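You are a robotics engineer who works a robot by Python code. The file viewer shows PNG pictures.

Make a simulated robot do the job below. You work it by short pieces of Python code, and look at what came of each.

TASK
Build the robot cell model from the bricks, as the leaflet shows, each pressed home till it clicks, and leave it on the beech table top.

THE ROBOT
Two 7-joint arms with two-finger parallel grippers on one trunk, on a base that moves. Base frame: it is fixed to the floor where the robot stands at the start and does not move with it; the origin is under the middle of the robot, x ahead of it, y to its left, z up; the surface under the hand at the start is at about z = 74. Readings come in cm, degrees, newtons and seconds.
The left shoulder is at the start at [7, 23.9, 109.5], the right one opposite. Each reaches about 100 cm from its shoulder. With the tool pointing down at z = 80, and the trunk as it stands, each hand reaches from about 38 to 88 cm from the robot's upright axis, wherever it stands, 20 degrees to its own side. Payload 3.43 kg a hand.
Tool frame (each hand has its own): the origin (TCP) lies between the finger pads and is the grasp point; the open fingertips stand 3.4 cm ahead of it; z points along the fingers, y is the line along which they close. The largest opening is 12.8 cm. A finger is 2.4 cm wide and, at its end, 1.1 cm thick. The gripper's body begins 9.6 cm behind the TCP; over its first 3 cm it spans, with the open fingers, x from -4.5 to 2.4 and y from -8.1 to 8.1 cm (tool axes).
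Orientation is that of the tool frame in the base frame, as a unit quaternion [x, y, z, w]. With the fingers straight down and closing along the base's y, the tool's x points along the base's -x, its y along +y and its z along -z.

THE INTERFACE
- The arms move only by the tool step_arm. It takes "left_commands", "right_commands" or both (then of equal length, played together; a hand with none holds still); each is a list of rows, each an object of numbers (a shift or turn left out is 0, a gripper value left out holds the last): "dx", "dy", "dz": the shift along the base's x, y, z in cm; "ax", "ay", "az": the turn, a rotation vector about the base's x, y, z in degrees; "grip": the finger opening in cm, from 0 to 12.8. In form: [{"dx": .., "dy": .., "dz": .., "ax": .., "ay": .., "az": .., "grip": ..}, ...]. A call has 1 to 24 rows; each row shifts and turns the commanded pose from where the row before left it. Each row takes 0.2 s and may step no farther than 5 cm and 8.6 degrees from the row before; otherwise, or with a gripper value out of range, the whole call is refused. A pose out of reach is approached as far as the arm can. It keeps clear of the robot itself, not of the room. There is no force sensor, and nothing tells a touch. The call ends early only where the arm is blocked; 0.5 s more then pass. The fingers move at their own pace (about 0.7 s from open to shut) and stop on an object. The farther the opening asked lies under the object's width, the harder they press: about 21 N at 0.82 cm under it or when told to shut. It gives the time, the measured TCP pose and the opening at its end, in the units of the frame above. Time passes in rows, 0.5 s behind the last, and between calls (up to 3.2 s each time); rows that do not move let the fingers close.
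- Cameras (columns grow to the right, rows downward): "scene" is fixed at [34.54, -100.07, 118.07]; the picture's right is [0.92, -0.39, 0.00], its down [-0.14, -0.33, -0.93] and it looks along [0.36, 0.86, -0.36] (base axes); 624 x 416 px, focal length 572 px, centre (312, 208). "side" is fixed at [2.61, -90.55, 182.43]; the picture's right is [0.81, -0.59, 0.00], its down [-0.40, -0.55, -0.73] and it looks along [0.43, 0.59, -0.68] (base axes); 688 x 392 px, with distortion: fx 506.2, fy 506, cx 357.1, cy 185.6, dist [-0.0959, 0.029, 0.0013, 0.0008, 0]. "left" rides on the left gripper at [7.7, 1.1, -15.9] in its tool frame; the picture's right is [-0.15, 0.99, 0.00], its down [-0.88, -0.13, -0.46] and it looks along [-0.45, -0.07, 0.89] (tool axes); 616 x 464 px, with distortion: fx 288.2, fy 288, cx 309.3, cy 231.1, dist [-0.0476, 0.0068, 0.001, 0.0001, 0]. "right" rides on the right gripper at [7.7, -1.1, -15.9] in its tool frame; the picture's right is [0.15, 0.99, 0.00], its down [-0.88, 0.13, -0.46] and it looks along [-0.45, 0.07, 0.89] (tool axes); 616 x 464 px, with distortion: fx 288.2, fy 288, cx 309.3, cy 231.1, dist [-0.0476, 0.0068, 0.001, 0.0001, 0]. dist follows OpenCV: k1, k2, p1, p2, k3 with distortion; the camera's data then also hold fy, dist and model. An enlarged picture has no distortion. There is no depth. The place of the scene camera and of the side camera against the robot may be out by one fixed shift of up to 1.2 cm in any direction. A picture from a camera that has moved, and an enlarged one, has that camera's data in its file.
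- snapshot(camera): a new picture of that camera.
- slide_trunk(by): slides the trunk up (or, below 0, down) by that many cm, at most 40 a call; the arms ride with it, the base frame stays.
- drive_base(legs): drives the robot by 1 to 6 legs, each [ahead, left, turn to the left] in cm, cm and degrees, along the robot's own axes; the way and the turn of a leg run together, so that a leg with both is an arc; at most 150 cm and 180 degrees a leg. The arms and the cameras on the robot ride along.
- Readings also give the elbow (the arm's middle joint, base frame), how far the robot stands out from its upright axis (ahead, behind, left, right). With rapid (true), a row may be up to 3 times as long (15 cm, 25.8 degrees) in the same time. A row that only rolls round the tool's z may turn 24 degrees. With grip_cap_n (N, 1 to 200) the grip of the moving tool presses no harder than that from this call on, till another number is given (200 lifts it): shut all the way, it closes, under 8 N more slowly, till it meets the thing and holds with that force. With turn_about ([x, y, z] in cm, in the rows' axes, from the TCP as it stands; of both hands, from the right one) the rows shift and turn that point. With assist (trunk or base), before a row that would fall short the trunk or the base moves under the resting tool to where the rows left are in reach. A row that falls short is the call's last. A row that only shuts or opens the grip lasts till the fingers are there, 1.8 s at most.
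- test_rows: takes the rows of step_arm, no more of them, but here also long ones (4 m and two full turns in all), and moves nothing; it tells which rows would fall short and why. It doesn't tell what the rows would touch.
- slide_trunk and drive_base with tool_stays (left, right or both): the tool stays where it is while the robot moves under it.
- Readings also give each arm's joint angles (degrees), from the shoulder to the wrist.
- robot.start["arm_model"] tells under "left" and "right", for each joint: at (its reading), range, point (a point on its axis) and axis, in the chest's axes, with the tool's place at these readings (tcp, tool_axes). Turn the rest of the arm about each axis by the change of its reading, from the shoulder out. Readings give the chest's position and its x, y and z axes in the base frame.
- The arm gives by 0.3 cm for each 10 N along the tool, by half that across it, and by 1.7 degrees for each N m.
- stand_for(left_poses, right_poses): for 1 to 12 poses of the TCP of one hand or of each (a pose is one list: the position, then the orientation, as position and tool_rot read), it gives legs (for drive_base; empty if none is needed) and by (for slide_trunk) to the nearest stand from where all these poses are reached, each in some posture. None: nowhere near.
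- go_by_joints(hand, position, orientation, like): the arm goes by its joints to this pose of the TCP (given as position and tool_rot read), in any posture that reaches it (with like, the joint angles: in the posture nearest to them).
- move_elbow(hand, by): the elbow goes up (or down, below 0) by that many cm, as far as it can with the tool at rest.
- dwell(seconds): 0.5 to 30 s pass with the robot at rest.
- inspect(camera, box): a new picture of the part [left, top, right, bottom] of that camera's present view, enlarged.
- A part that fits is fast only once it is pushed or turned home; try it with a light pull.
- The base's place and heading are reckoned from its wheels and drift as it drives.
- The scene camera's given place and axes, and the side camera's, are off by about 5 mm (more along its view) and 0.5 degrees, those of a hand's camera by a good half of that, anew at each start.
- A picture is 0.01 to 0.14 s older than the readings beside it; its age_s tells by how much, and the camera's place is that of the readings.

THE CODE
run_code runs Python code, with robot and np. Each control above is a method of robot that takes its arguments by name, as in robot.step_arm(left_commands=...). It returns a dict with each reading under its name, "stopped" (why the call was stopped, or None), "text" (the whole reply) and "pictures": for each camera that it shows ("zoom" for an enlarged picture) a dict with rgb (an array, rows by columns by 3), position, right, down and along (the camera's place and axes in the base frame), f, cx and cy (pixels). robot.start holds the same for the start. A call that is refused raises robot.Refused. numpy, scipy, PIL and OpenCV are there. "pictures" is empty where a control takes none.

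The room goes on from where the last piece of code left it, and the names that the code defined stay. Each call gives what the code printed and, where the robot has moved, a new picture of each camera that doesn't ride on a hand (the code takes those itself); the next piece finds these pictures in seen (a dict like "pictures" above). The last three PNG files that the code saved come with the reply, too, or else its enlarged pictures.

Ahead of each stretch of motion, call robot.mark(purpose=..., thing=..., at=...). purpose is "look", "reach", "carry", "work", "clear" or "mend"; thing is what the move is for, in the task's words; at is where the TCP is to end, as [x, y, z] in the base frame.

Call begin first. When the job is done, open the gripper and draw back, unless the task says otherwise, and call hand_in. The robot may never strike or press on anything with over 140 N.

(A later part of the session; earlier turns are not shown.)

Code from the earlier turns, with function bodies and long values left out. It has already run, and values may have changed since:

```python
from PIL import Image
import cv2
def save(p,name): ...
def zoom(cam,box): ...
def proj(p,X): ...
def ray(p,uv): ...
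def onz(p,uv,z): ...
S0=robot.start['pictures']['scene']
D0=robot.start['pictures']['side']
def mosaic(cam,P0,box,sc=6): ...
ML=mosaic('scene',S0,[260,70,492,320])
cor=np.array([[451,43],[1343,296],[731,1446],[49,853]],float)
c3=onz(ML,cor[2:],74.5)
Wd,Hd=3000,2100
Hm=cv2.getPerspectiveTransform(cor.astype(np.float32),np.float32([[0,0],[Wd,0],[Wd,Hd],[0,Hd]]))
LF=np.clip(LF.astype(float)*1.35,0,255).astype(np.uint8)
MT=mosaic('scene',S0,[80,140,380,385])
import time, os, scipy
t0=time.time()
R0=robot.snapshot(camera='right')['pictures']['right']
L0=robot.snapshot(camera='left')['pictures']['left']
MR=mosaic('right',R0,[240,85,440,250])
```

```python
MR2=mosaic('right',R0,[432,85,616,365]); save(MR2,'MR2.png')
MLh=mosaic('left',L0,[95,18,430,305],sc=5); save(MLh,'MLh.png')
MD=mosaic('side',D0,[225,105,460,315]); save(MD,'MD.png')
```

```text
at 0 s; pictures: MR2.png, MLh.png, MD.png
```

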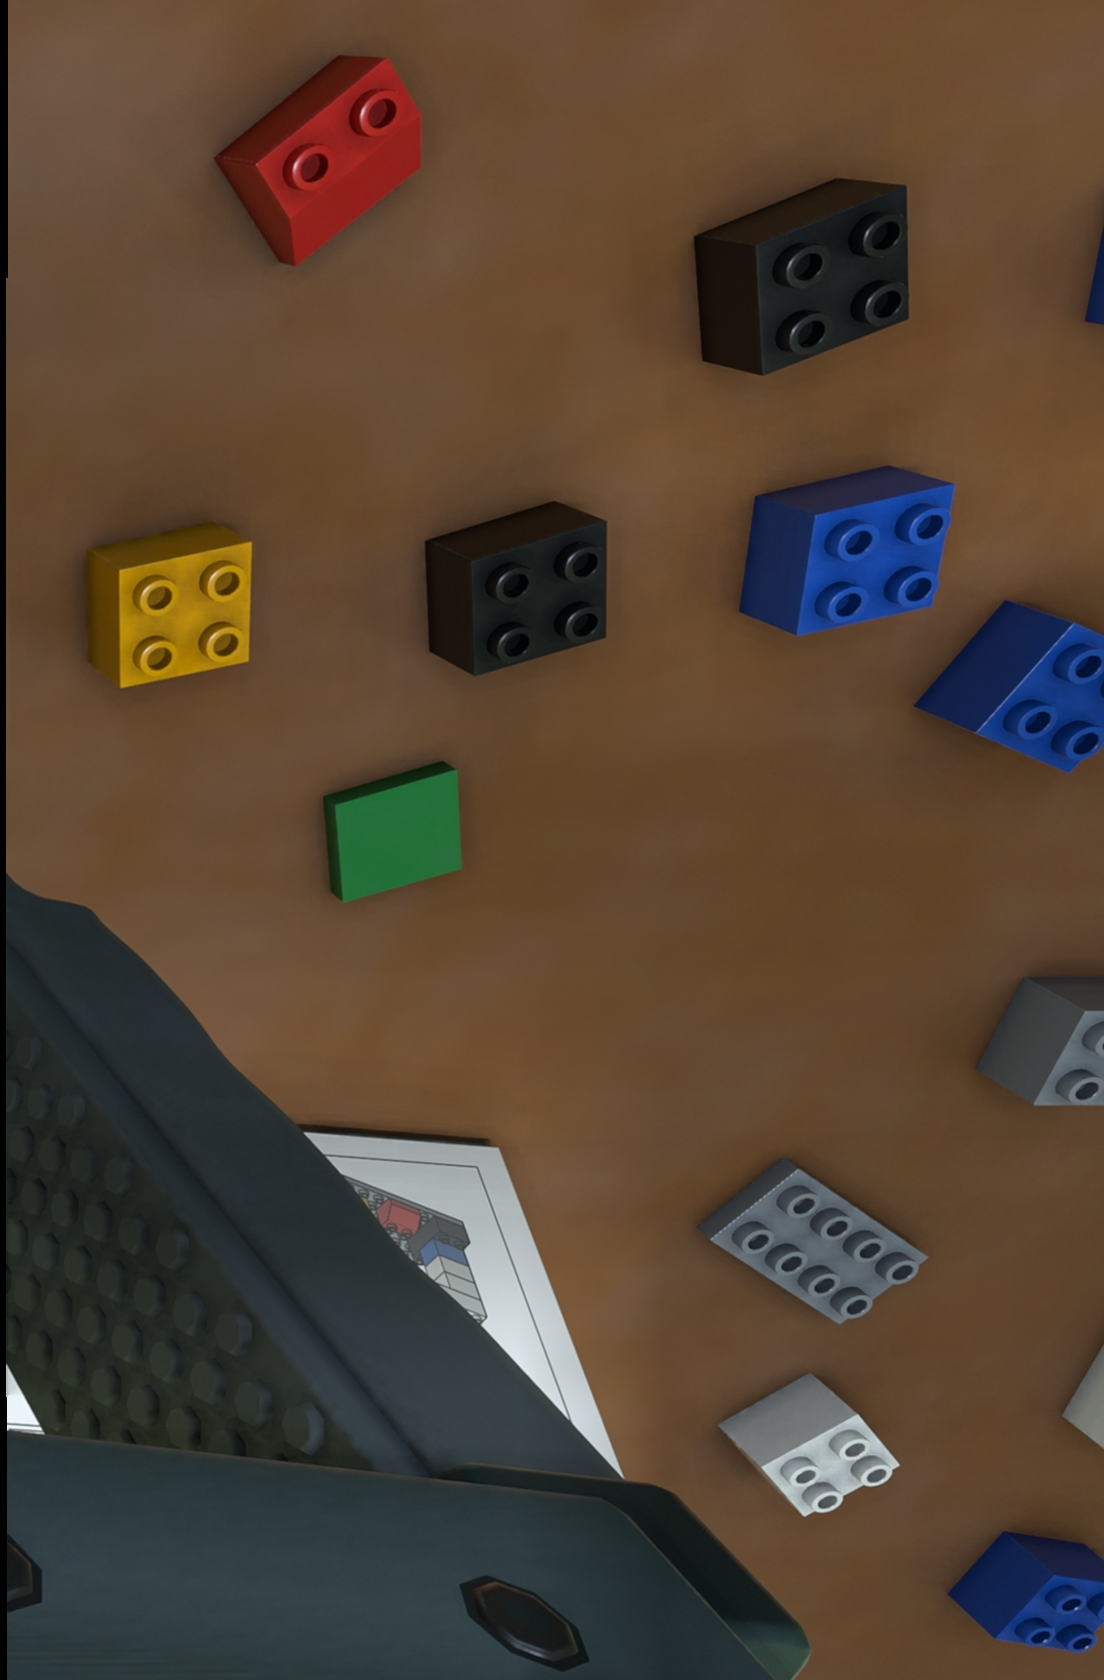

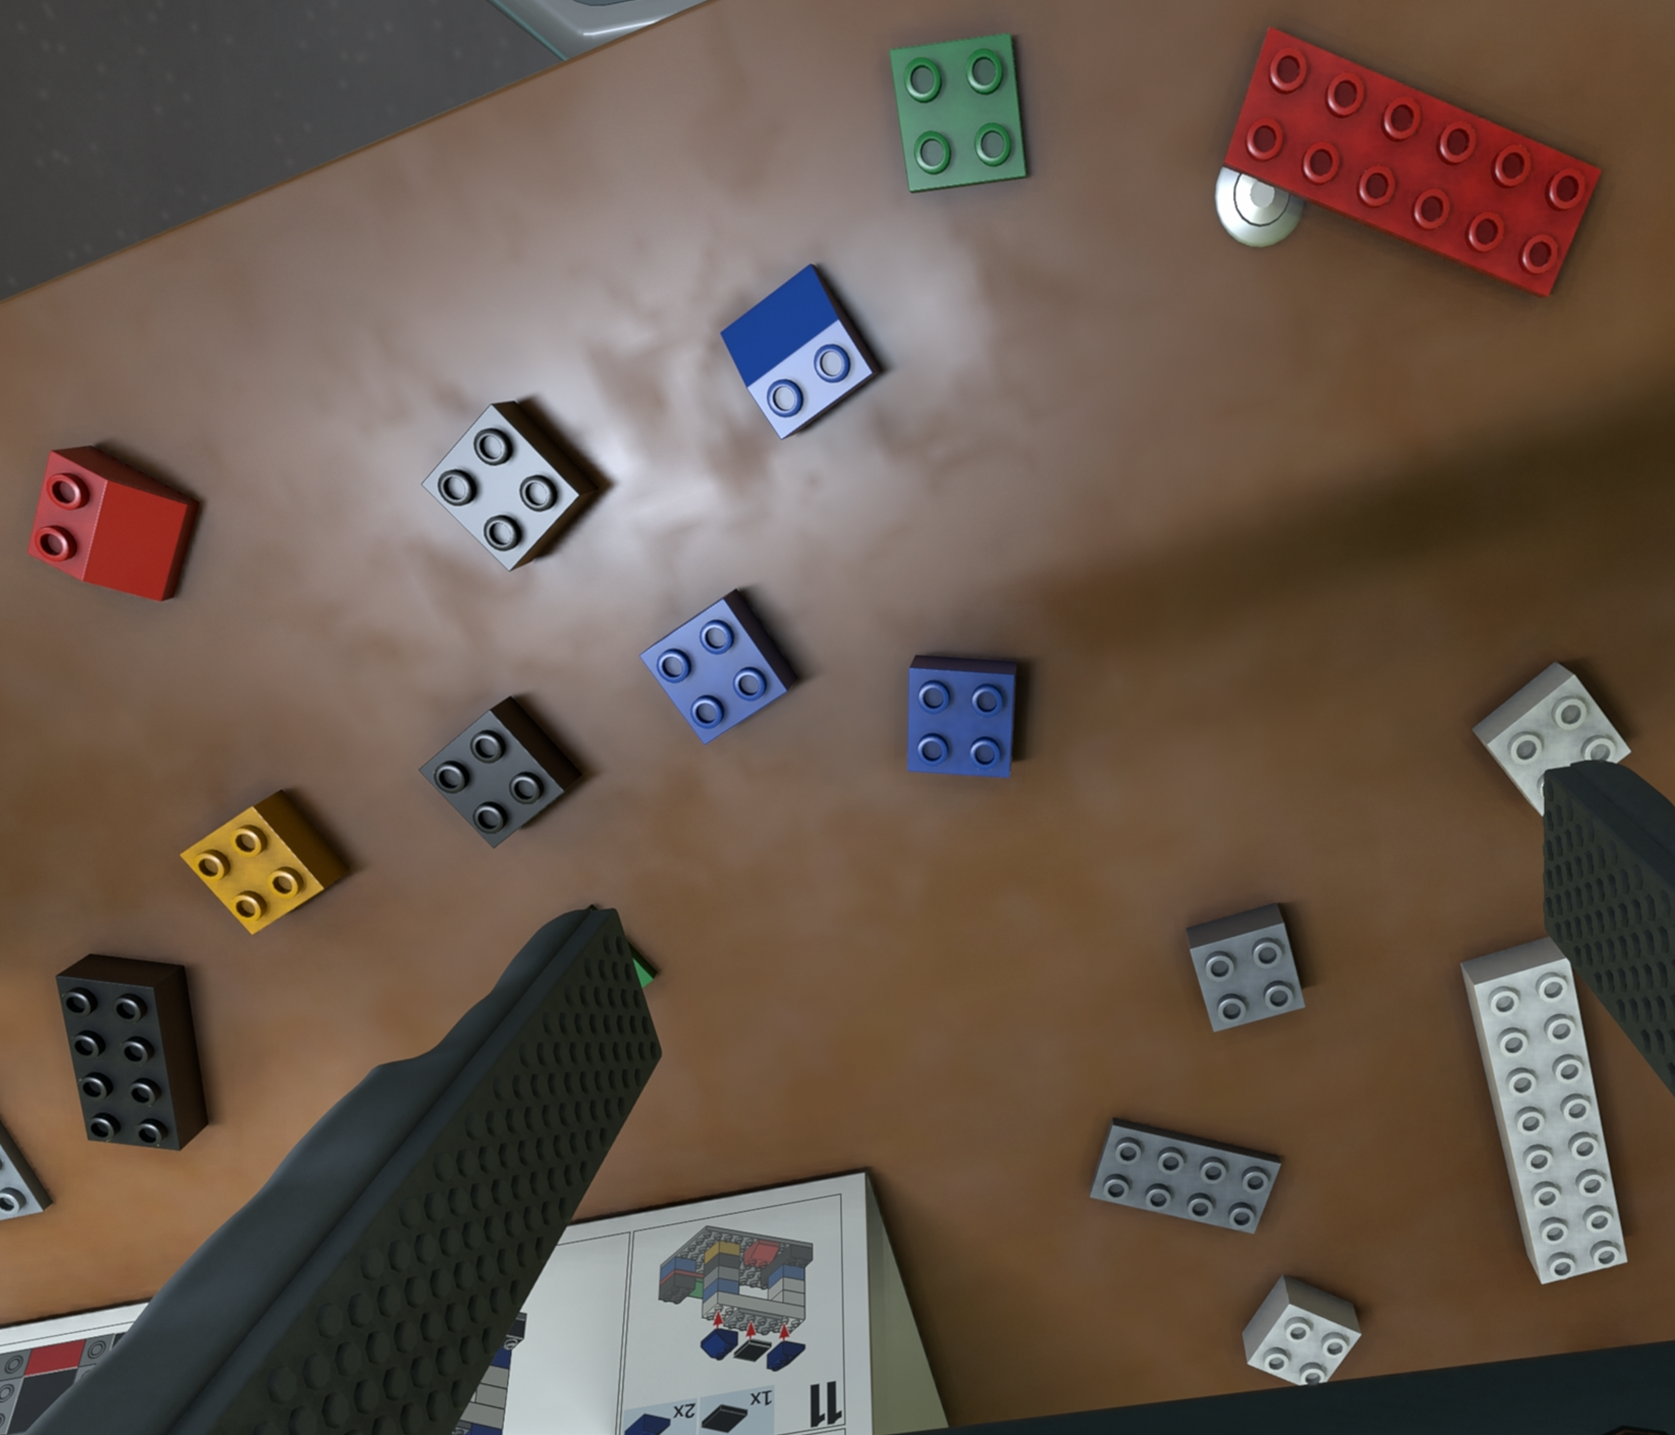

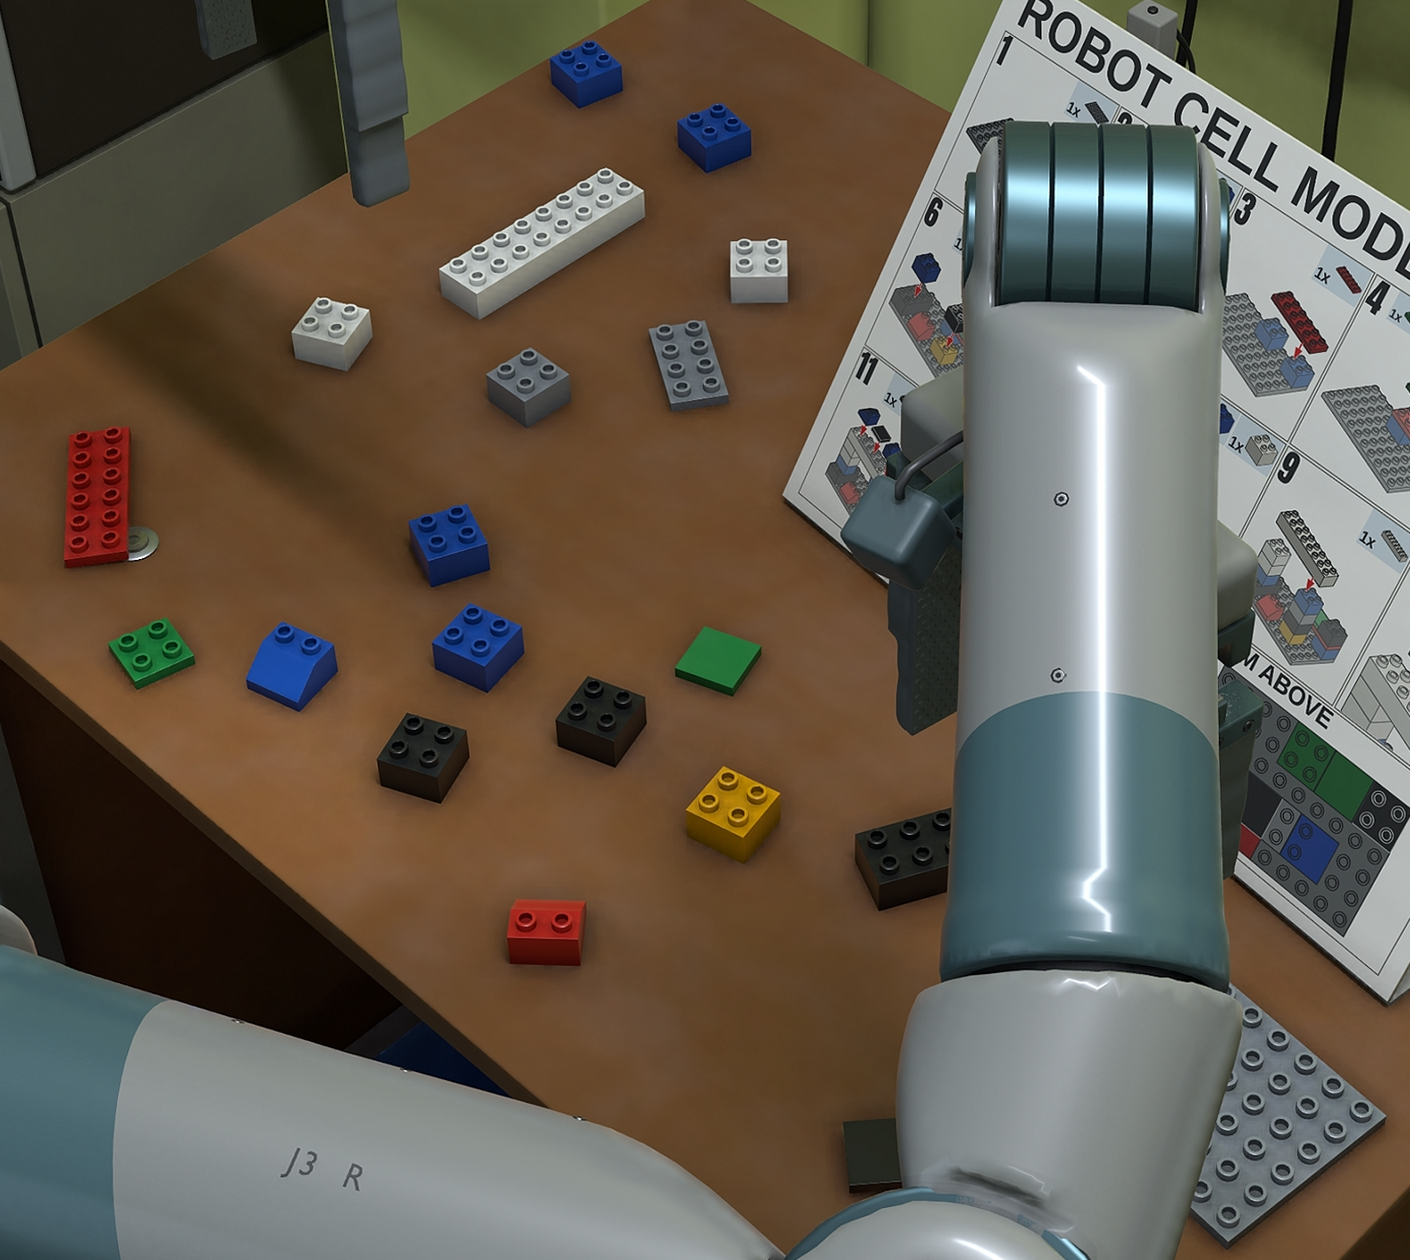

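```python
def tri(obs):
    A=np.zeros((3,3));b=np.zeros(3)
    for p,uv in obs:
        d=ray(p,np.array(uv,float));d/=np.linalg.norm(d);M=np.eye(3)-np.outer(d,d);A+=M;b+=M@p['position']
    X=np.linalg.solve(A,b)
    return X,[np.round(proj(p,X)-np.array(uv),1) for p,uv in obs]
Ps=[]
for a,b in [((1104,927),(705,628)),((1394,855),(659,908)),((1692,1137),(134,869)),((1368,1236),(137,582))]:
    X,e=tri([(MT,a),(MR,b)]);Ps.append(X);print(X,e)
Ps=np.array(Ps);print(np.linalg.norm(Ps-np.roll(Ps,1,0),axis=1)/np.array([9,5,9,5]))
print(tri([(MT,(829,636)),(MR2,(223,642)),(MLh,(284,881)),(MD,(728,775))]))
print(tri([(MT,(816,672)),(MR2,(154,595)),(MLh,(209,864)),(MD,(738,813))]))
Image.fromarray(MT['rgb'][1100:1420,1250:1780]).resize((1590,960),Image.BICUBIC).save('a.png')
Image.fromarray(MT['rgb'][1170:1420,760:1030]).resize((1080,1000),Image.BICUBIC).save('b.png')
```

```text
[ 56.86624807 -31.09279478  77.11112345] [array([21.1, -7.7]), array([  6.8, -21.4])]
[ 64.52625223 -30.65503115  77.27118093] [array([17.7, -9.5]), array([  5. , -18.4])]
[ 65.59623842 -44.35847504  77.0114171 ] [array([ 16.6, -10.1]), array([  4.3, -15.6])]
[ 57.88239199 -44.85504554  76.84803342] [array([20.1, -8.9]), array([  4.9, -18.3])]
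[1.53358014 1.53483444 1.52751199 1.5463079 ]
(array([ 54.92439706, -13.73251136,  77.01152382]), [array([30.6, 16.2]), array([ 49.1, -13.3]), array([-14.5,  12.4]), array([-6.6,  7.5])])
(array([ 54.02135892, -15.85347824,  76.98555174]), [array([31.4, 16.8]), array([ 49.2, -14.2]), array([-15.6,  11.3]), array([-5.8,  7.1])])
at 0 s; pictures: a.png, b.png
```

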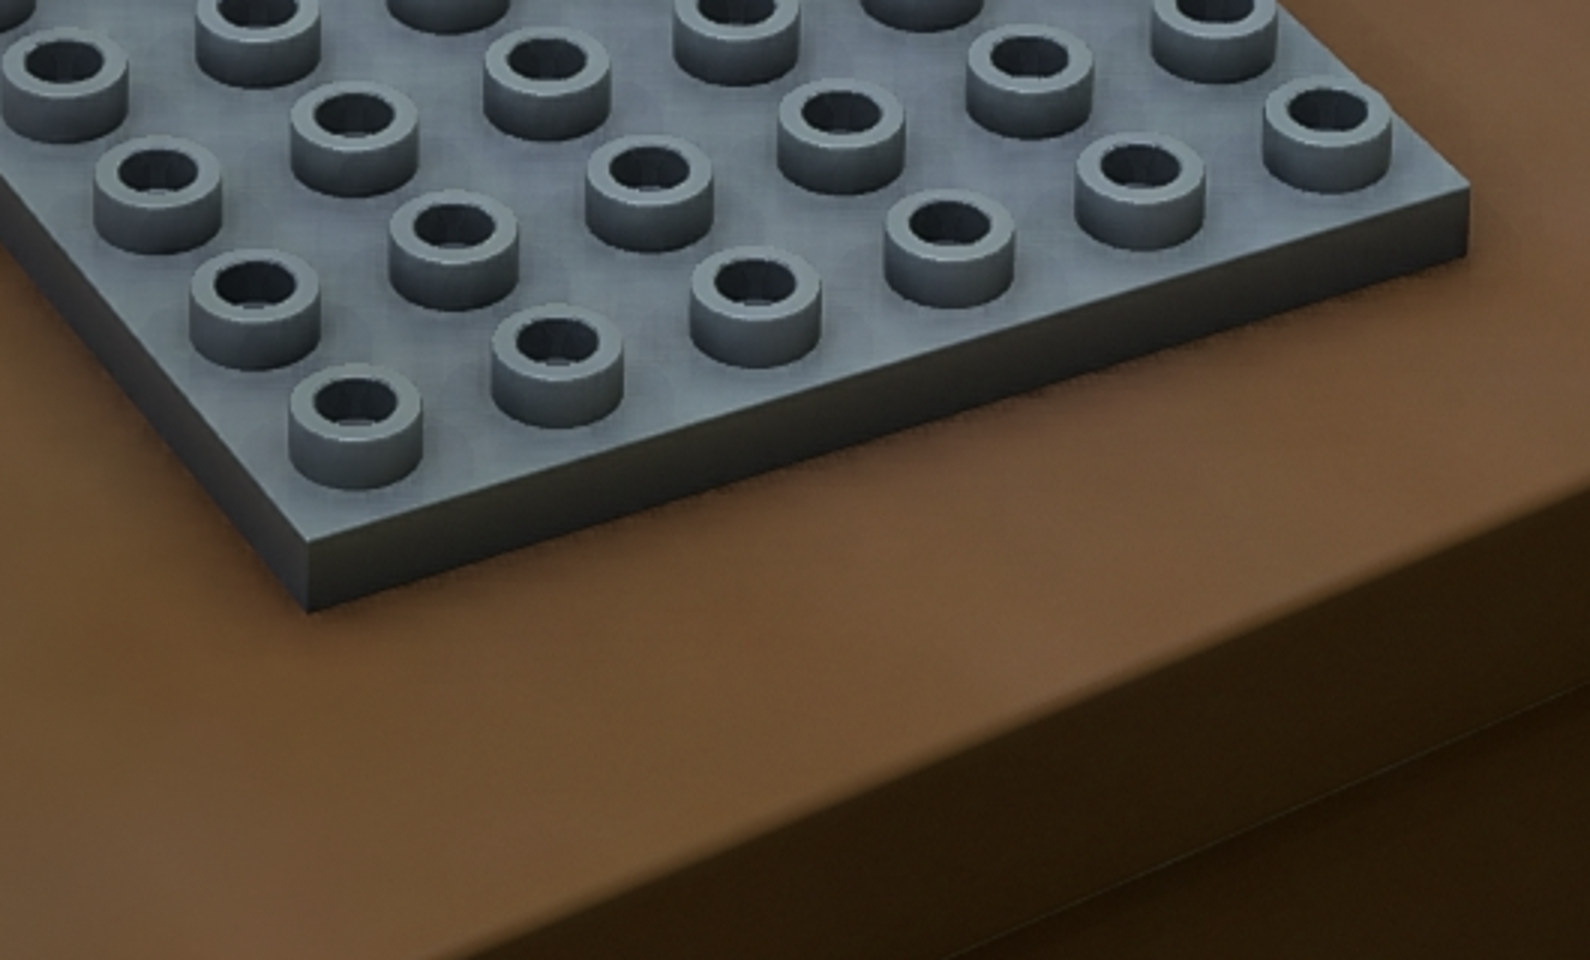

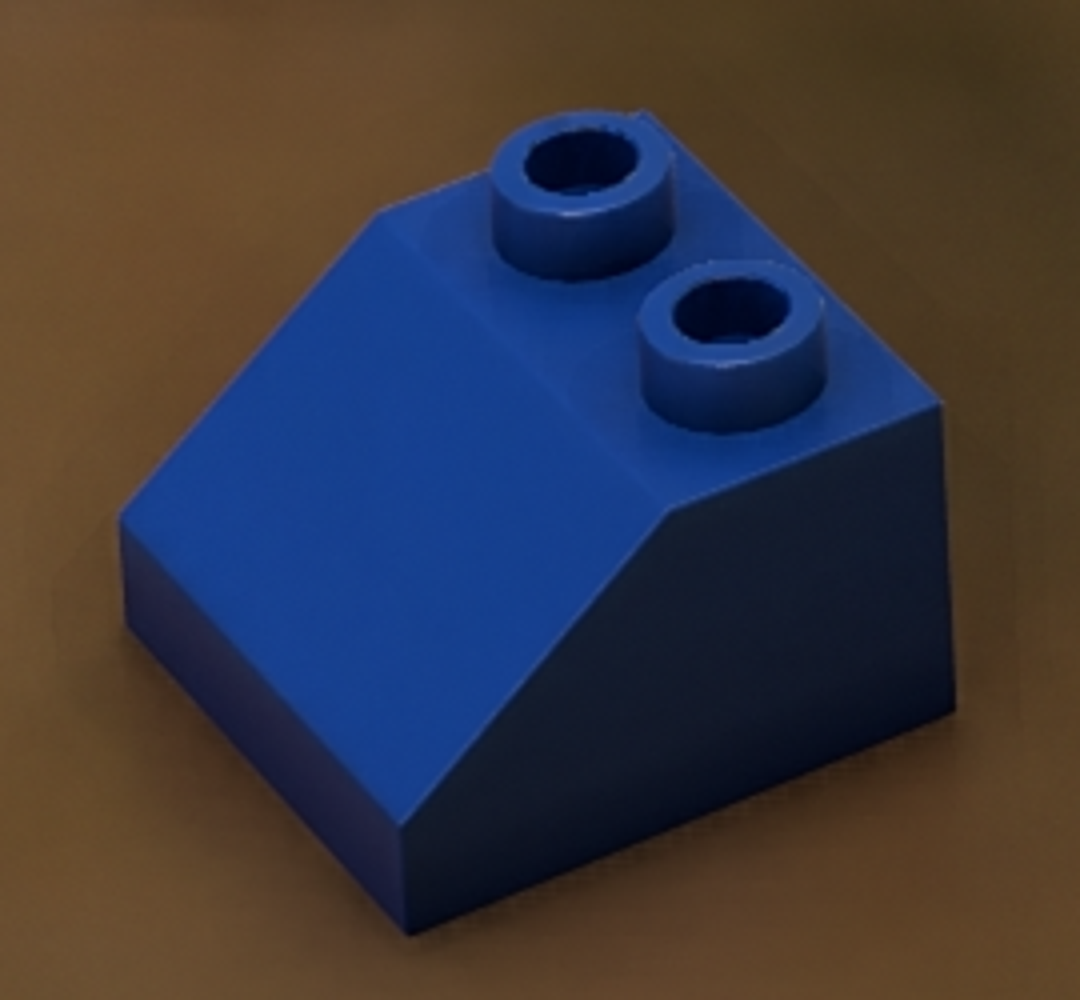

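```python
lib=r'''
import numpy as np, cv2, time, pickle
from PIL import Image
from scipy.spatial.transform import Rotation as Rot
from scipy.ndimage import map_coordinates
from scipy.optimize import least_squares
np.set_printoptions(precision=3,suppress=True,linewidth=160)
G=dict(P=1.6,g=0.01,HB=1.92,HP=0.64,ro=0.47,ri=0.30,hs=0.45,lip=0.64)
def mkT(R=None,t=None):
    T=np.eye(4)
    if R is not None: T[:3,:3]=R
    if t is not None: T[:3,3]=t
    return T
def Rz(d): return Rot.from_euler('z',d,degrees=True).as_matrix()
def Txy(x,y,z,yaw=0): return mkT(Rz(yaw),[x,y,z])
def dT(v): return mkT(Rot.from_rotvec(np.radians(v[3:6])).as_matrix(),v[:3])
def vT(T): return np.r_[T[:3,3],np.degrees(Rot.from_matrix(T[:3,:3]).as_rotvec())]
def ap(T,X): return np.asarray(X,float)@T[:3,:3].T+T[:3,3]
inv=np.linalg.inv
def desc(T):
    R=T[:3,:3]; n=R[:,2]*np.sign(R[2,2])
    return 'xyz %.3f %.3f %.3f yaw %.2f tilt(nx,ny) %.2f %.2f'%(*T[:3,3],np.degrees(np.arctan2(R[1,0],R[0,0])),np.degrees(n[0]),np.degrees(n[1]))
def camT(p):
    M=np.array([p['right'],p['down'],p['along']]).T; U,_,V=np.linalg.svd(M)
    return mkT(U@V,p['position'])
def pc(p,X): return np.stack([p['f']*X[...,0]/X[...,2]+p['cx']-0.5,p['f']*X[...,1]/X[...,2]+p['cy']-0.5],-1)
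def height(k): return G['HP'] if k[0] in('plate','tile') else G['HB']
def studs(k):
    t,nx,ny=k;P=G['P']
    if t=='tile': return np.zeros((0,3))
    s=np.array([[(i-(nx-1)/2)*P,(j-(ny-1)/2)*P,height(k)] for i in range(nx) for j in range(ny)])
    return s[s[:,0]>0] if t=='slope' else s
def profile(k):
    t,nx,ny=k;a=nx*G['P']/2-G['g'];H=height(k)
    if t=='slope': return np.array([[-a,0],[a,0],[a,H],[0,H],[-a,G['lip']]])
    return np.array([[-a,0],[a,0],[a,H],[-a,H]])
def planes(k):
    pr=profile(k);b=k[2]*G['P']/2-G['g'];pl=[[0,1,0,b],[0,-1,0,b]]
    for p,q in zip(pr,np.roll(pr,-1,0)):
        n=np.array([q[1]-p[1],-(q[0]-p[0])]);n/=np.linalg.norm(n);pl.append([n[0],0,n[1],n@p])
    return np.array(pl,float)
def samples(k,nl=6,nc=16):
    # points, tangents, type (0 top edges,1 vertical,2 bottom,3 inner ring,4 outer ring,5 stud foot)
    pr=profile(k);b=k[2]*G['P']/2-G['g'];E=[]
    for i,(p,q) in enumerate(zip(pr,np.roll(pr,-1,0))):
        vert=abs(p[0]-q[0])<1e-6
        n=(2*nl if p[1]+q[1]>2.5*G['HP']*0.6 and abs(p[1]-q[1])>1 else 4) if vert else nl*k[1]
        for s in(-b,b): E.append(([p[0],s,p[1]],[q[0],s,q[1]],1 if vert else(2 if i==0 else 0),n))
        E.append(([p[0],-b,p[1]],[p[0],b,p[1]],2 if p[1]==0 else 0,nl*k[2]))
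    X=[];D=[];Y=[]
    for p,q,ty,n in E:
        p=np.array(p,float);q=np.array(q,float);u=(np.arange(n)+0.5)/n
        X.append(p+u[:,None]*(q-p));D.append(np.tile((q-p)/np.linalg.norm(q-p),(n,1)));Y+=[ty]*n
    a=np.arange(nc)*2*np.pi/nc;c=np.c_[np.cos(a),np.sin(a),0*a];d=np.c_[-np.sin(a),np.cos(a),0*a]
    for s in studs(k):
        for r,h,ty in((G['ri'],G['hs'],3),(G['ro']-0.012,G['hs']-0.012,4),(G['ro'],0,5)):
            X.append(s+c*r+[0,0,h]);D.append(d);Y+=[ty]*nc
    return np.vstack(X),np.vstack(D),np.array(Y)
def hitconv(pl,o,X,eps=0.012):
    d=X-o;den=d@pl[:,:3].T;num=(pl[:,3]-eps-pl[:,:3]@o)[None,:]
    with np.errstate(all='ignore'): t=num/den
    t0=np.where(den<0,t,-np.inf).max(1);t1=np.where(den>0,t,np.inf).min(1)
    par=((den==0)&(num<0)).any(1)
    return (np.maximum(t0,0)<np.minimum(t1,1))&~par
def hitstuds(S,o,X,eps=0.022):
    if len(S)==0: return np.zeros(len(X),bool)
    d=X-o;z0=S[0,2]+0.001;z1=S[0,2]+G['hs']-eps
    ta=(z0-o[2])/d[:,2];tb=(z1-o[2])/d[:,2];lo=np.maximum(np.minimum(ta,tb),0);hi=np.minimum(np.maximum(ta,tb),1)
    oc=S[None,:,:2]-o[:2];dd=(d[:,:2]**2).sum(1)+1e-12
    t=np.clip((oc*d[:,None,:2]).sum(2)/dd[:,None],lo[:,None],np.maximum(hi,lo)[:,None])
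    r=np.linalg.norm(t[...,None]*d[:,None,:2]-oc,axis=2)
    return (r<G['ro']-eps).any(1)&(lo<hi)
def boxpl(lo,hi): return np.array([[1,0,0,hi[0]],[0,1,0,hi[1]],[0,0,1,hi[2]],[-1,0,0,-lo[0]],[0,-1,0,-lo[1]],[0,0,-1,-lo[2]]],float)
def visible(o,X,occ):
    v=np.ones(len(X),bool)
    for k,T in occ:
        Ti=inv(T);ol=ap(Ti,o);idx=np.where(v)[0]
        if len(idx)==0: break
        Xl=ap(Ti,X[idx])
        if isinstance(k,np.ndarray): h=hitconv(k,ol,Xl)
        else:
            a=k[1]*G['P']/2;b=k[2]*G['P']/2
            c=hitconv(boxpl([-a-.1,-b-.1,-.1],[a+.1,b+.1,height(k)+0.6]),ol,Xl);h=np.zeros(len(idx),bool)
            if c.any(): h[c]=hitconv(planes(k),ol,Xl[c])|hitstuds(studs(k),ol,Xl[c])
        v[idx[h]]=False
    return v
def grads(p,sig=1.0):
    key='_g%g'%sig
    if key not in p:
        im=np.sqrt(p['rgb'].astype(np.float32)+8)*16;im=cv2.GaussianBlur(im,(0,0),sig)
        p[key]=(cv2.Sobel(im,cv2.CV_32F,1,0,ksize=3)/8,cv2.Sobel(im,cv2.CV_32F,0,1,ksize=3)/8)
    return p[key]
def gmag(p,uv,n,sig=1.0):
    gx,gy=grads(p,sig);sh=uv.shape[:-1];m=uv.reshape(sh[0],-1,2).astype(np.float32)
    a=cv2.remap(gx,m,None,cv2.INTER_LINEAR).reshape(*sh,3);b=cv2.remap(gy,m,None,cv2.INTER_LINEAR).reshape(*sh,3)
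    gn=a*n[...,0:1]+b*n[...,1:2];gt=-a*n[...,1:2]+b*n[...,0:1]
    return np.maximum(np.linalg.norm(gn,axis=-1)-0.7*np.linalg.norm(gt,axis=-1),0)
def vis_samples(p,Tc,k,T,occ,types=(0,1,2,3,4,5)):
    X,D,Y=samples(k);Xw=ap(T,X);Xc=ap(inv(Tc),Xw);uv=pc(p,Xc);h,w=p['rgb'].shape[:2]
    ok=(uv[:,0]>8)&(uv[:,0]<w-9)&(uv[:,1]>8)&(uv[:,1]<h-9)&(Xc[:,2]>1)&np.isin(Y,types)
    i=np.where(ok)[0]
    if len(i): i=i[visible(Tc[:3,3],Xw[i],occ)]
    return i,X[i],D[i],Y[i]
def pn(p,M,X,D):
    uv=pc(p,ap(M,X));t=pc(p,ap(M,X+0.01*D))-uv;t/=np.linalg.norm(t,axis=1,keepdims=True)+1e-12
    return uv,np.c_[-t[:,1],t[:,0]]
WT=np.array([1,0.8,0.35,1,0.6,0.4])
def match(p,Tc,k,T,occ,rng,types=(0,1,2,3,4,5),pre=None):
    i,X,D,Y=pre if pre is not None else vis_samples(p,Tc,k,T,occ,types)
    if len(i)<3: return None
    uv,n=pn(p,inv(Tc)@T,X,D);s=np.arange(-rng-1,rng+1.01,0.5)
    m=gmag(p,uv[:,None,:]+s[None,:,None]*n[:,None,:],np.repeat(n[:,None,:],len(s),1))
    pk=np.zeros_like(m);pk[:,1:-1]=np.where((m[:,1:-1]>=m[:,:-2])&(m[:,1:-1]>m[:,2:]),m[:,1:-1],0)
    j=(np.sqrt(pk)*np.exp(-0.5*(s/(0.8*rng))**2)).argmax(1);j=np.clip(j,1,len(s)-2);r=np.arange(len(j))
    a,b,c=m[r,j-1],m[r,j],m[r,j+1];off=s[j]+0.5*np.clip(0.5*(a-c)/np.minimum(a-2*b+c,-1e-6),-1,1)
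    ok=pk[r,j]>1.2
    w=np.minimum(pk[r,j]/6,1)*WT[Y]
    return dict(i=i[ok],X=X[ok],q=(uv+off[:,None]*n)[ok],n=n[ok],w=w[ok],Y=Y[ok],N=len(i))
def resid(p,M,m,X=None): return ((pc(p,ap(M,m['X'] if X is None else X))-m['q'])*m['n']).sum(1)
def coarse(p,Tc,k,T,occ,rxy=0.5,ryaw=0,sig=2.0):
    # search a shift in the picture (and a yaw); returns pose shifted in the part's own xy plane
    i,X,D,Y=vis_samples(p,Tc,k,T,occ)
    if len(i)<10: return T,0
    st=max(1,len(i)//350);X,D,Y=X[::st],D[::st],Y[::st];best=(-1,T)
    ppc=p['f']/ap(inv(Tc),T[:3,3])[2];step=max(2.0/ppc,rxy/14)
    sig=max(sig,round(step*ppc*0.7))
    g=np.arange(-rxy,rxy+1e-6,step);S=np.array([[a,b,0] for a in g for b in g])
    for yaw in (np.linspace(-ryaw,ryaw,2*int(np.ceil(ryaw/1.5))+1) if ryaw else [0]):
        M=inv(Tc)@T;Xr=X@Rz(yaw).T;uv,n=pn(p,M,Xr,D@Rz(yaw).T)
        U=pc(p,ap(M,Xr[None]+S[:,None]));sc=(np.sqrt(gmag(p,U,np.repeat(n[None],len(S),0),sig))*WT[Y]).mean(1)
        j=sc.argmax()
        if sc[j]>best[0]: best=(sc[j],T@Txy(*S[j],yaw))
    return best[1],best[0]
def gn(fun,x0,prior,c=1.5,it=4):
    x=x0.copy();prior=np.asarray(prior,float)
    for _ in range(it):
        r,w=fun(x);J=np.empty((len(r),len(x)))
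        for a in range(len(x)):
            y=x.copy();y[a]+=1e-4;J[:,a]=(fun(y)[0]-r)/1e-4
        W=w/(1+(r/c)**2)**2
        A=J.T@(J*W[:,None])+np.diag(1/prior**2)
        x=x-np.linalg.solve(A,J.T@(W*r)+x/prior**2)
    return x,A
def draw(p,Tc,items,occ,crop=None,sc=1,col=(255,0,255),gain=1.0):
    im=np.clip(255*(p['rgb']/255.)**(1/gain),0,255).astype(np.uint8);U=[]
    for k,T in items:
        i,X,D,Y=vis_samples(p,Tc,k,T,occ);U.append(pc(p,ap(inv(Tc)@T,X)))
    U=np.vstack(U)
    if crop=='auto' and len(U): crop=[max(0,int(U[:,0].min()-25)),max(0,int(U[:,1].min()-25)),int(U[:,0].max()+25),int(U[:,1].max()+25)]
    if crop is not None and crop!='auto': im=im[crop[1]:crop[3],crop[0]:crop[2]];U=U-crop[:2]
    im=np.ascontiguousarray(cv2.resize(im,None,fx=sc,fy=sc,interpolation=cv2.INTER_CUBIC))
    for u in (U+0.5)*sc-0.5: cv2.circle(im,(int(u[0]*16),int(u[1]*16)),16,col,-1,cv2.LINE_AA,4)
    return im
def show(im,name): Image.fromarray(im).save(name)
def hcat(ims):
    h=max(i.shape[0] for i in ims);return np.hstack([np.pad(i,((0,h-i.shape[0]),(0,4),(0,0))) for i in ims])
def vcat(ims):
    w=max(i.shape[1] for i in ims);return np.vstack([np.pad(i,((0,4),(0,w-i.shape[1]),(0,0))) for i in ims])
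'''
open('lib.py','w').write(lib); exec(lib)
B22=('brick',2,2);SL=('slope',2,2)
KIND=dict(base=('plate',6,10),blueA=B22,blueB=B22,blueC=B22,blueD=B22,redP=('plate',2,6),greenP=('plate',2,2),greenT=('tile',2,2),blackA=B22,blackB=B22,
 yellow=B22,redS=SL,black4=('brick',2,4),grey=B22,whiteA=B22,whiteB=B22,white8=('brick',2,8),greyP=('plate',2,4),blackT=('tile',2,2),blueS1=SL,blueS2=SL)
# hand-picked features: (name, local point key, picture, uv)
def st(n,i,j):
    k=KIND[n];return np.array([(i-(k[1]-1)/2)*1.6,(j-(k[2]-1)/2)*1.6,height(k)+0.45])
def cn(n,i,j): return np.array([(2*i-1)*1.59,(2*j-1)*1.59,0.64])
PIC=dict(MT=MT,MR=MR,MR2=MR2,MLh=MLh,MD=MD);CAMOF=dict(MT='scene',MR='right',MR2='right',MLh='left',MD='side')
F=[]
def add(n,X,**kw):
    for p,uv in kw.items(): F.append((n,X,p,np.array(uv,float)))
add('base',st('base',0,9),MT=(1104,927),MR=(705,628));add('base',st('base',5,9),MT=(1394,855),MR=(659,908))
add('base',st('base',5,0),MT=(1692,1137),MR=(134,869),MD=(1361,1108));add('base',st('base',0,0),MT=(1368,1236),MR=(137,582),MD=(1227,1214))
add('yellow',st('yellow',1,1),MT=(829,636),MR2=(223,642),MLh=(284,881),MD=(728,775));add('yellow',st('yellow',0,0),MT=(816,672),MR2=(154,595),MLh=(209,864),MD=(738,813))
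add('blackA',st('blackA',1,1),MT=(698,536),MR2=(580,621),MLh=(525,787),MD=(594,685));add('blackA',st('blackA',0,0),MT=(692,567),MR2=(508,581),MLh=(450,775),MD=(607,720))
add('blackB',st('blackB',1,1),MT=(407,541),MR2=(881,301),MLh=(538,492),MD=(414,720));add('blackB',st('blackB',0,0),MT=(401,572),MR2=(803,264),MLh=(455,486),MD=(429,755))
add('blueA',st('blueA',1,1),MT=(580,458),MR2=(912,587),MLh=(749,683),MD=(473,611));add('blueA',st('blueA',0,0),MT=(566,486),MR2=(853,540),MLh=(673,664),MD=(480,644))
add('blueB',st('blueB',1,1),MT=(635,377),MLh=(986,752),MD=(458,512));add('blueB',st('blueB',0,0),MT=(586,397),MLh=(933,696),MD=(436,542))
add('greenP',st('greenP',1,1),MT=(148,451),MLh=(993,144),MD=(157,628));add('greenP',st('greenP',0,0),MT=(99,474),MLh=(922,79),MD=(142,661))
add('redP',st('redP',1,5),MT=(249,297),MLh=(1539,254),MD=(112,432));add('redP',st('redP',0,0),MT=(116,374),MLh=(1287,68),MD=(78,543))
add('grey',st('grey',1,1),MT=(847,269),MLh=(1279,995),MD=(529,354));add('grey',st('grey',0,0),MT=(822,289),MLh=(1219,965),MD=(526,382))
add('whiteA',st('whiteA',1,1),MT=(608,211),MD=(323,302));add('whiteA',st('whiteA',0,0),MT=(608,229),MD=(337,328))
add('whiteB',st('whiteB',1,1),MD=(773,245));add('whiteB',st('whiteB',0,0),MD=(744,262))
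add('white8',st('white8',0,0),MD=(458,262),MLh=(1552,987));add('white8',st('white8',1,7),MD=(624,181),MLh=(1561,1267))
add('greyP',st('greyP',0,0),MD=(682,389),MLh=(1127,1151),MT=(1050,329));add('greyP',st('greyP',1,3),MD=(694,325),MLh=(1242,1216),MT=(1104,285))
add('black4',st('black4',0,0),MT=(1018,715),MLh=(129,1007),MD=(877,836));add('black4',st('black4',1,3),MT=(1202,734),MLh=(101,1127))
add('blueC',st('blueC',0,0),MD=(710,131));add('blueC',st('blueC',1,1),MD=(716,108))
add('blueD',st('blueD',0,0),MD=(581,67));add('blueD',st('blueD',1,1),MD=(589,45))
add('blueS1',st('blueS1',1,0),MT=(329,461),MLh=(784,398),MD=(311,641));add('blueS1',st('blueS1',1,1),MT=(303,448),MLh=(831,362),MD=(283,631))
add('blueS2',st('blueS2',1,0),MT=(942,1248),MR=(217,230));add('blueS2',st('blueS2',1,1),MT=(905,1210),MR=(290,225))
add('redS',st('redS',1,0),MT=(402,734),MLh=(67,490),MD=(526,919));add('redS',st('redS',1,1),MT=(457,741),MLh=(54,543),MD=(562,920))
add('greenT',cn('greenT',0,0),MT=(924,589),MD=(734,684));add('greenT',cn('greenT',1,1),MT=(927,532),MD=(707,627))
add('blackT',cn('blackT',0,0),MT=(712,1116),MR=(638,159));add('blackT',cn('blackT',1,1),MT=(886,1049),MR=(643,359))
names=list(KIND);cams=['scene','side','left','right'];C0={c:camT(PIC[p]) for p,c in CAMOF.items()}
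x0=[]
for n in names:
    f=[a for a in F if a[0]==n];p=f[0][2];f=[a for a in f if a[2]==p]
    A=np.array([a[1] for a in f]);B=np.array([onz(PIC[p],a[3],74.5+a[1][2]) for a in f])
    da=A[1]-A[0];db=B[1]-B[0];yaw=np.degrees(np.arctan2(db[1],db[0])-np.arctan2(da[1],da[0]));x0+=[*(B.mean(0)-Rz(yaw)@A.mean(0))[:2],yaw]
x0=np.r_[x0,np.zeros(24),74.5,1]
def unpack(x):
    n=len(names)*3
    return {a:Txy(x[3*i],x[3*i+1],x[-2],x[3*i+2]) for i,a in enumerate(names)},{c:C0[c]@dT(x[n+6*i:n+6*i+6]) for i,c in enumerate(cams)}
def fun(x):
    T,C=unpack(x);n=len(names)*3
    r=[pc(PIC[p],ap(inv(C[CAMOF[p]])@T[a],X*x[-1]))-uv for a,X,p,uv in F]
    pri=x[n:n+24]/np.array([.7,.7,.9,.35,.35,.35]*2+[.2,.2,.25,.2,.2,.2]*2)
    return np.r_[np.ravel(r),pri]
s=least_squares(fun,x0,loss='soft_l1',f_scale=2);POSE,CAM=unpack(s.x)
print(s.x[-2:],s.x[-26:-2].reshape(4,6))
r=fun(s.x)[:-24].reshape(-1,2)
for f,e in zip(F,r):
    if np.abs(e).max()>2.5: print(f[0],f[2],e)
for n in names: print(n,desc(POSE[n]))
```

```text
[73.691  1.01 ] [[ 0.657  0.767 -0.741 -0.29   0.333 -0.003]
 [ 1.09   0.439 -0.699 -0.149 -0.443  0.101]
 [-0.112  0.203 -0.082 -0.176 -0.047  0.239]
 [ 0.436 -0.171  0.025  0.303  0.08  -0.233]]
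white8 MD [0.806 2.595]
greyP MD [-0.079 -3.062]
greenT MD [-0.479  4.468]
blackT MT [1.588 3.46 ]
base xyz 62.185 -37.217 73.691 yaw 3.80 tilt(nx,ny) 0.00 0.00
blueA xyz 50.775 1.232 73.691 yaw 22.40 tilt(nx,ny) 0.00 0.00
blueB xyz 53.361 8.275 73.691 yaw -11.94 tilt(nx,ny) 0.00 -0.00
blueC xyz 83.909 28.512 73.691 yaw 1.19 tilt(nx,ny) 0.00 0.00
blueD xyz 81.379 38.384 73.691 yaw -0.32 tilt(nx,ny) 0.00 -0.00
redP xyz 40.804 22.873 73.691 yaw -27.62 tilt(nx,ny) 0.00 -0.00
greenP xyz 37.848 11.038 73.691 yaw -1.65 tilt(nx,ny) 0.00 -0.00
greenT xyz 60.146 -5.972 73.691 yaw 27.75 tilt(nx,ny) 0.00 0.00
blackA xyz 52.921 -6.474 73.691 yaw 27.64 tilt(nx,ny) 0.00 0.00
blackB xyz 44.859 -3.400 73.691 yaw 32.40 tilt(nx,ny) 0.00 0.00
yellow xyz 54.641 -14.990 73.691 yaw 21.96 tilt(nx,ny) 0.00 0.00
redS xyz 44.208 -15.282 73.691 yaw -128.30 tilt(nx,ny) 0.00 -0.00
black4 xyz 60.610 -22.303 73.691 yaw -106.98 tilt(nx,ny) 0.00 -0.00
grey xyz 63.147 16.174 73.691 yaw 7.98 tilt(nx,ny) 0.00 0.00
whiteA xyz 56.866 26.289 73.691 yaw 33.83 tilt(nx,ny) 0.00 0.00
whiteB xyz 78.772 16.722 73.691 yaw -36.97 tilt(nx,ny) 0.00 -0.00
white8 xyz 70.600 26.277 73.691 yaw -79.96 tilt(nx,ny) 0.00 -0.00
greyP xyz 71.487 13.189 73.691 yaw -23.09 tilt(nx,ny) 0.00 -0.00
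blackT xyz 49.190 -33.623 73.691 yaw -30.94 tilt(nx,ny) 0.00 -0.00
blueS1 xyz 42.720 5.579 73.691 yaw 24.43 tilt(nx,ny) 0.00 0.00
blueS2 xyz 48.794 -42.811 73.691 yaw 12.02 tilt(nx,ny) 0.00 0.00
at 0 s; pictures: none, as the robot has not moved
```

```python
TILT=['redP','blackT']
gk=['g','HB','HP','ro','ri','hs','lip']
POSE={n:T@Txy(0,0,0) for n,T in POSE.items()}
def bundle(rngs):
    global POSE,CAM
    for rng in rngs:
        occ=[(KIND[n],POSE[n]) for n in names];Ms=[]
        for pn_,p in PIC.items():
            for n in names:
                m=match(p,CAM[CAMOF[pn_]],KIND[n],POSE[n],occ,rng)
                if m is not None and len(m['i'])>10: Ms.append((pn_,n,m))
        G0=dict(G);nn=len(names)*3
        def un(x):
            T={}
            for i,a in enumerate(names):
                T[a]=Txy(0,0,x[nn+24])@POSE[a]@Txy(x[3*i],x[3*i+1],0,x[3*i+2])
            for j,a in enumerate(TILT): T[a]=T[a]@dT(np.r_[0,0,x[nn+32+3*j:nn+35+3*j],0])
            return T,{c:CAM[c]@dT(x[nn+6*i:nn+6*i+6]) for i,c in enumerate(cams)}
        cache={}
        def fun(x):
            T,C=un(x);key=tuple(x[nn+25:nn+32])
            if key not in cache:
                for j,g in enumerate(gk): G[g]=G0[g]+x[nn+25+j]
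                cache[key]={k:samples(k)[0] for k in set(KIND.values())}
            S=cache[key]
            r=[resid(PIC[p],inv(C[CAMOF[p]])@T[n],m,S[KIND[n]][m['i']]) for p,n,m in Ms]
            pri=np.concatenate([vT(inv(C0[c])@C[c]) for c in cams])/np.array([.7,.7,.9,.35,.35,.35]*2+[.2,.2,.25,.2,.2,.2]*2)
            return np.r_[np.concatenate(r),pri*0.05],np.r_[np.concatenate([m['w'] for p,n,m in Ms]),np.ones(24)*400]
        x,A=gn(fun,np.zeros(nn+38),np.ones(nn+38)*3,c=max(1,rng/3),it=3)
        r,w=fun(x);POSE,CAM=un(x)
        for j,g in enumerate(gk): G[g]=G0[g]+x[nn+25+j]
        print(rng,np.median(np.abs(r)),{k:round(float(v),3) for k,v in G.items()})
t0=time.time();bundle([6,5,4,3,2.5,2,2]);print(time.time()-t0)
for n in names: print(n,desc(POSE[n]))
for c in cams: print(c,vT(inv(C0[c])@CAM[c]), CAM[c][:3,3]-C0[c][:3,3])
occ=[(KIND[n],POSE[n]) for n in names]
show(draw(MT,CAM['scene'],occ,occ),'a.png')
```

```text
6 0.7158836542879968 {'P': 1.6, 'g': 0.025, 'HB': 1.889, 'HP': 0.616, 'ro': 0.449, 'ri': 0.299, 'hs': 0.414, 'lip': 0.682}
5 0.49397041625849414 {'P': 1.6, 'g': 0.026, 'HB': 1.884, 'HP': 0.607, 'ro': 0.456, 'ri': 0.292, 'hs': 0.418, 'lip': 0.67}
4 0.385693457660486 {'P': 1.6, 'g': 0.026, 'HB': 1.886, 'HP': 0.606, 'ro': 0.465, 'ri': 0.289, 'hs': 0.418, 'lip': 0.664}
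3 0.33446912004189483 {'P': 1.6, 'g': 0.025, 'HB': 1.886, 'HP': 0.607, 'ro': 0.469, 'ri': 0.288, 'hs': 0.418, 'lip': 0.662}
2.5 0.3222478938904948 {'P': 1.6, 'g': 0.025, 'HB': 1.886, 'HP': 0.608, 'ro': 0.47, 'ri': 0.288, 'hs': 0.418, 'lip': 0.661}
2 0.3124713471963989 {'P': 1.6, 'g': 0.025, 'HB': 1.886, 'HP': 0.608, 'ro': 0.47, 'ri': 0.288, 'hs': 0.418, 'lip': 0.66}
2 0.31190801689209546 {'P': 1.6, 'g': 0.025, 'HB': 1.886, 'HP': 0.608, 'ro': 0.47, 'ri': 0.288, 'hs': 0.418, 'lip': 0.66}
68.48661017417908
base xyz 62.057 -37.296 74.048 yaw 3.76 tilt(nx,ny) 0.00 0.00
blueA xyz 50.743 0.975 74.048 yaw 22.47 tilt(nx,ny) 0.00 0.00
blueB xyz 53.337 7.975 74.048 yaw -12.63 tilt(nx,ny) 0.00 0.00
blueC xyz 83.797 28.138 74.048 yaw -3.06 tilt(nx,ny) 0.00 0.00
blueD xyz 81.262 37.996 74.048 yaw -1.81 tilt(nx,ny) 0.00 0.00
redP xyz 40.907 22.427 74.153 yaw -27.73 tilt(nx,ny) -2.71 1.55
greenP xyz 37.909 10.746 74.048 yaw -2.18 tilt(nx,ny) 0.00 0.00
greenT xyz 59.983 -6.230 74.048 yaw 27.93 tilt(nx,ny) 0.00 0.00
blackA xyz 52.891 -6.670 74.048 yaw 27.46 tilt(nx,ny) 0.00 0.00
blackB xyz 44.869 -3.630 74.048 yaw 32.53 tilt(nx,ny) 0.00 0.00
yellow xyz 54.590 -15.183 74.048 yaw 21.48 tilt(nx,ny) 0.00 0.00
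redS xyz 44.199 -15.451 74.048 yaw -128.32 tilt(nx,ny) 0.00 0.00
black4 xyz 60.516 -22.484 74.048 yaw -106.74 tilt(nx,ny) 0.00 0.00
grey xyz 63.063 15.813 74.048 yaw 8.23 tilt(nx,ny) 0.00 0.00
whiteA xyz 56.830 25.948 74.048 yaw 33.65 tilt(nx,ny) 0.00 0.00
whiteB xyz 78.670 16.453 74.048 yaw -35.34 tilt(nx,ny) 0.00 0.00
white8 xyz 70.443 25.826 74.048 yaw -80.11 tilt(nx,ny) 0.00 0.00
greyP xyz 71.341 12.843 74.048 yaw -23.44 tilt(nx,ny) 0.00 0.00
blackT xyz 49.133 -33.765 74.172 yaw -32.11 tilt(nx,ny) -0.97 -0.22
blueS1 xyz 42.742 5.335 74.048 yaw 23.58 tilt(nx,ny) 0.00 0.00
blueS2 xyz 48.758 -42.844 74.048 yaw 12.34 tilt(nx,ny) 0.00 0.00
scene [ 0.58   0.652 -0.343 -0.309  0.335  0.098] [ 0.317 -0.737 -0.485]
side [ 1.214  0.746 -0.09  -0.044 -0.466  0.156] [ 0.639 -1.182 -0.484]
left [-0.333  0.079  0.06  -0.307 -0.175  0.271] [ 0.048 -0.344 -0.018]
right [ 0.511 -0.006 -0.151  0.443 -0.064 -0.291] [-0.147  0.494  0.132]
at 0 s; pictures: a.png
```

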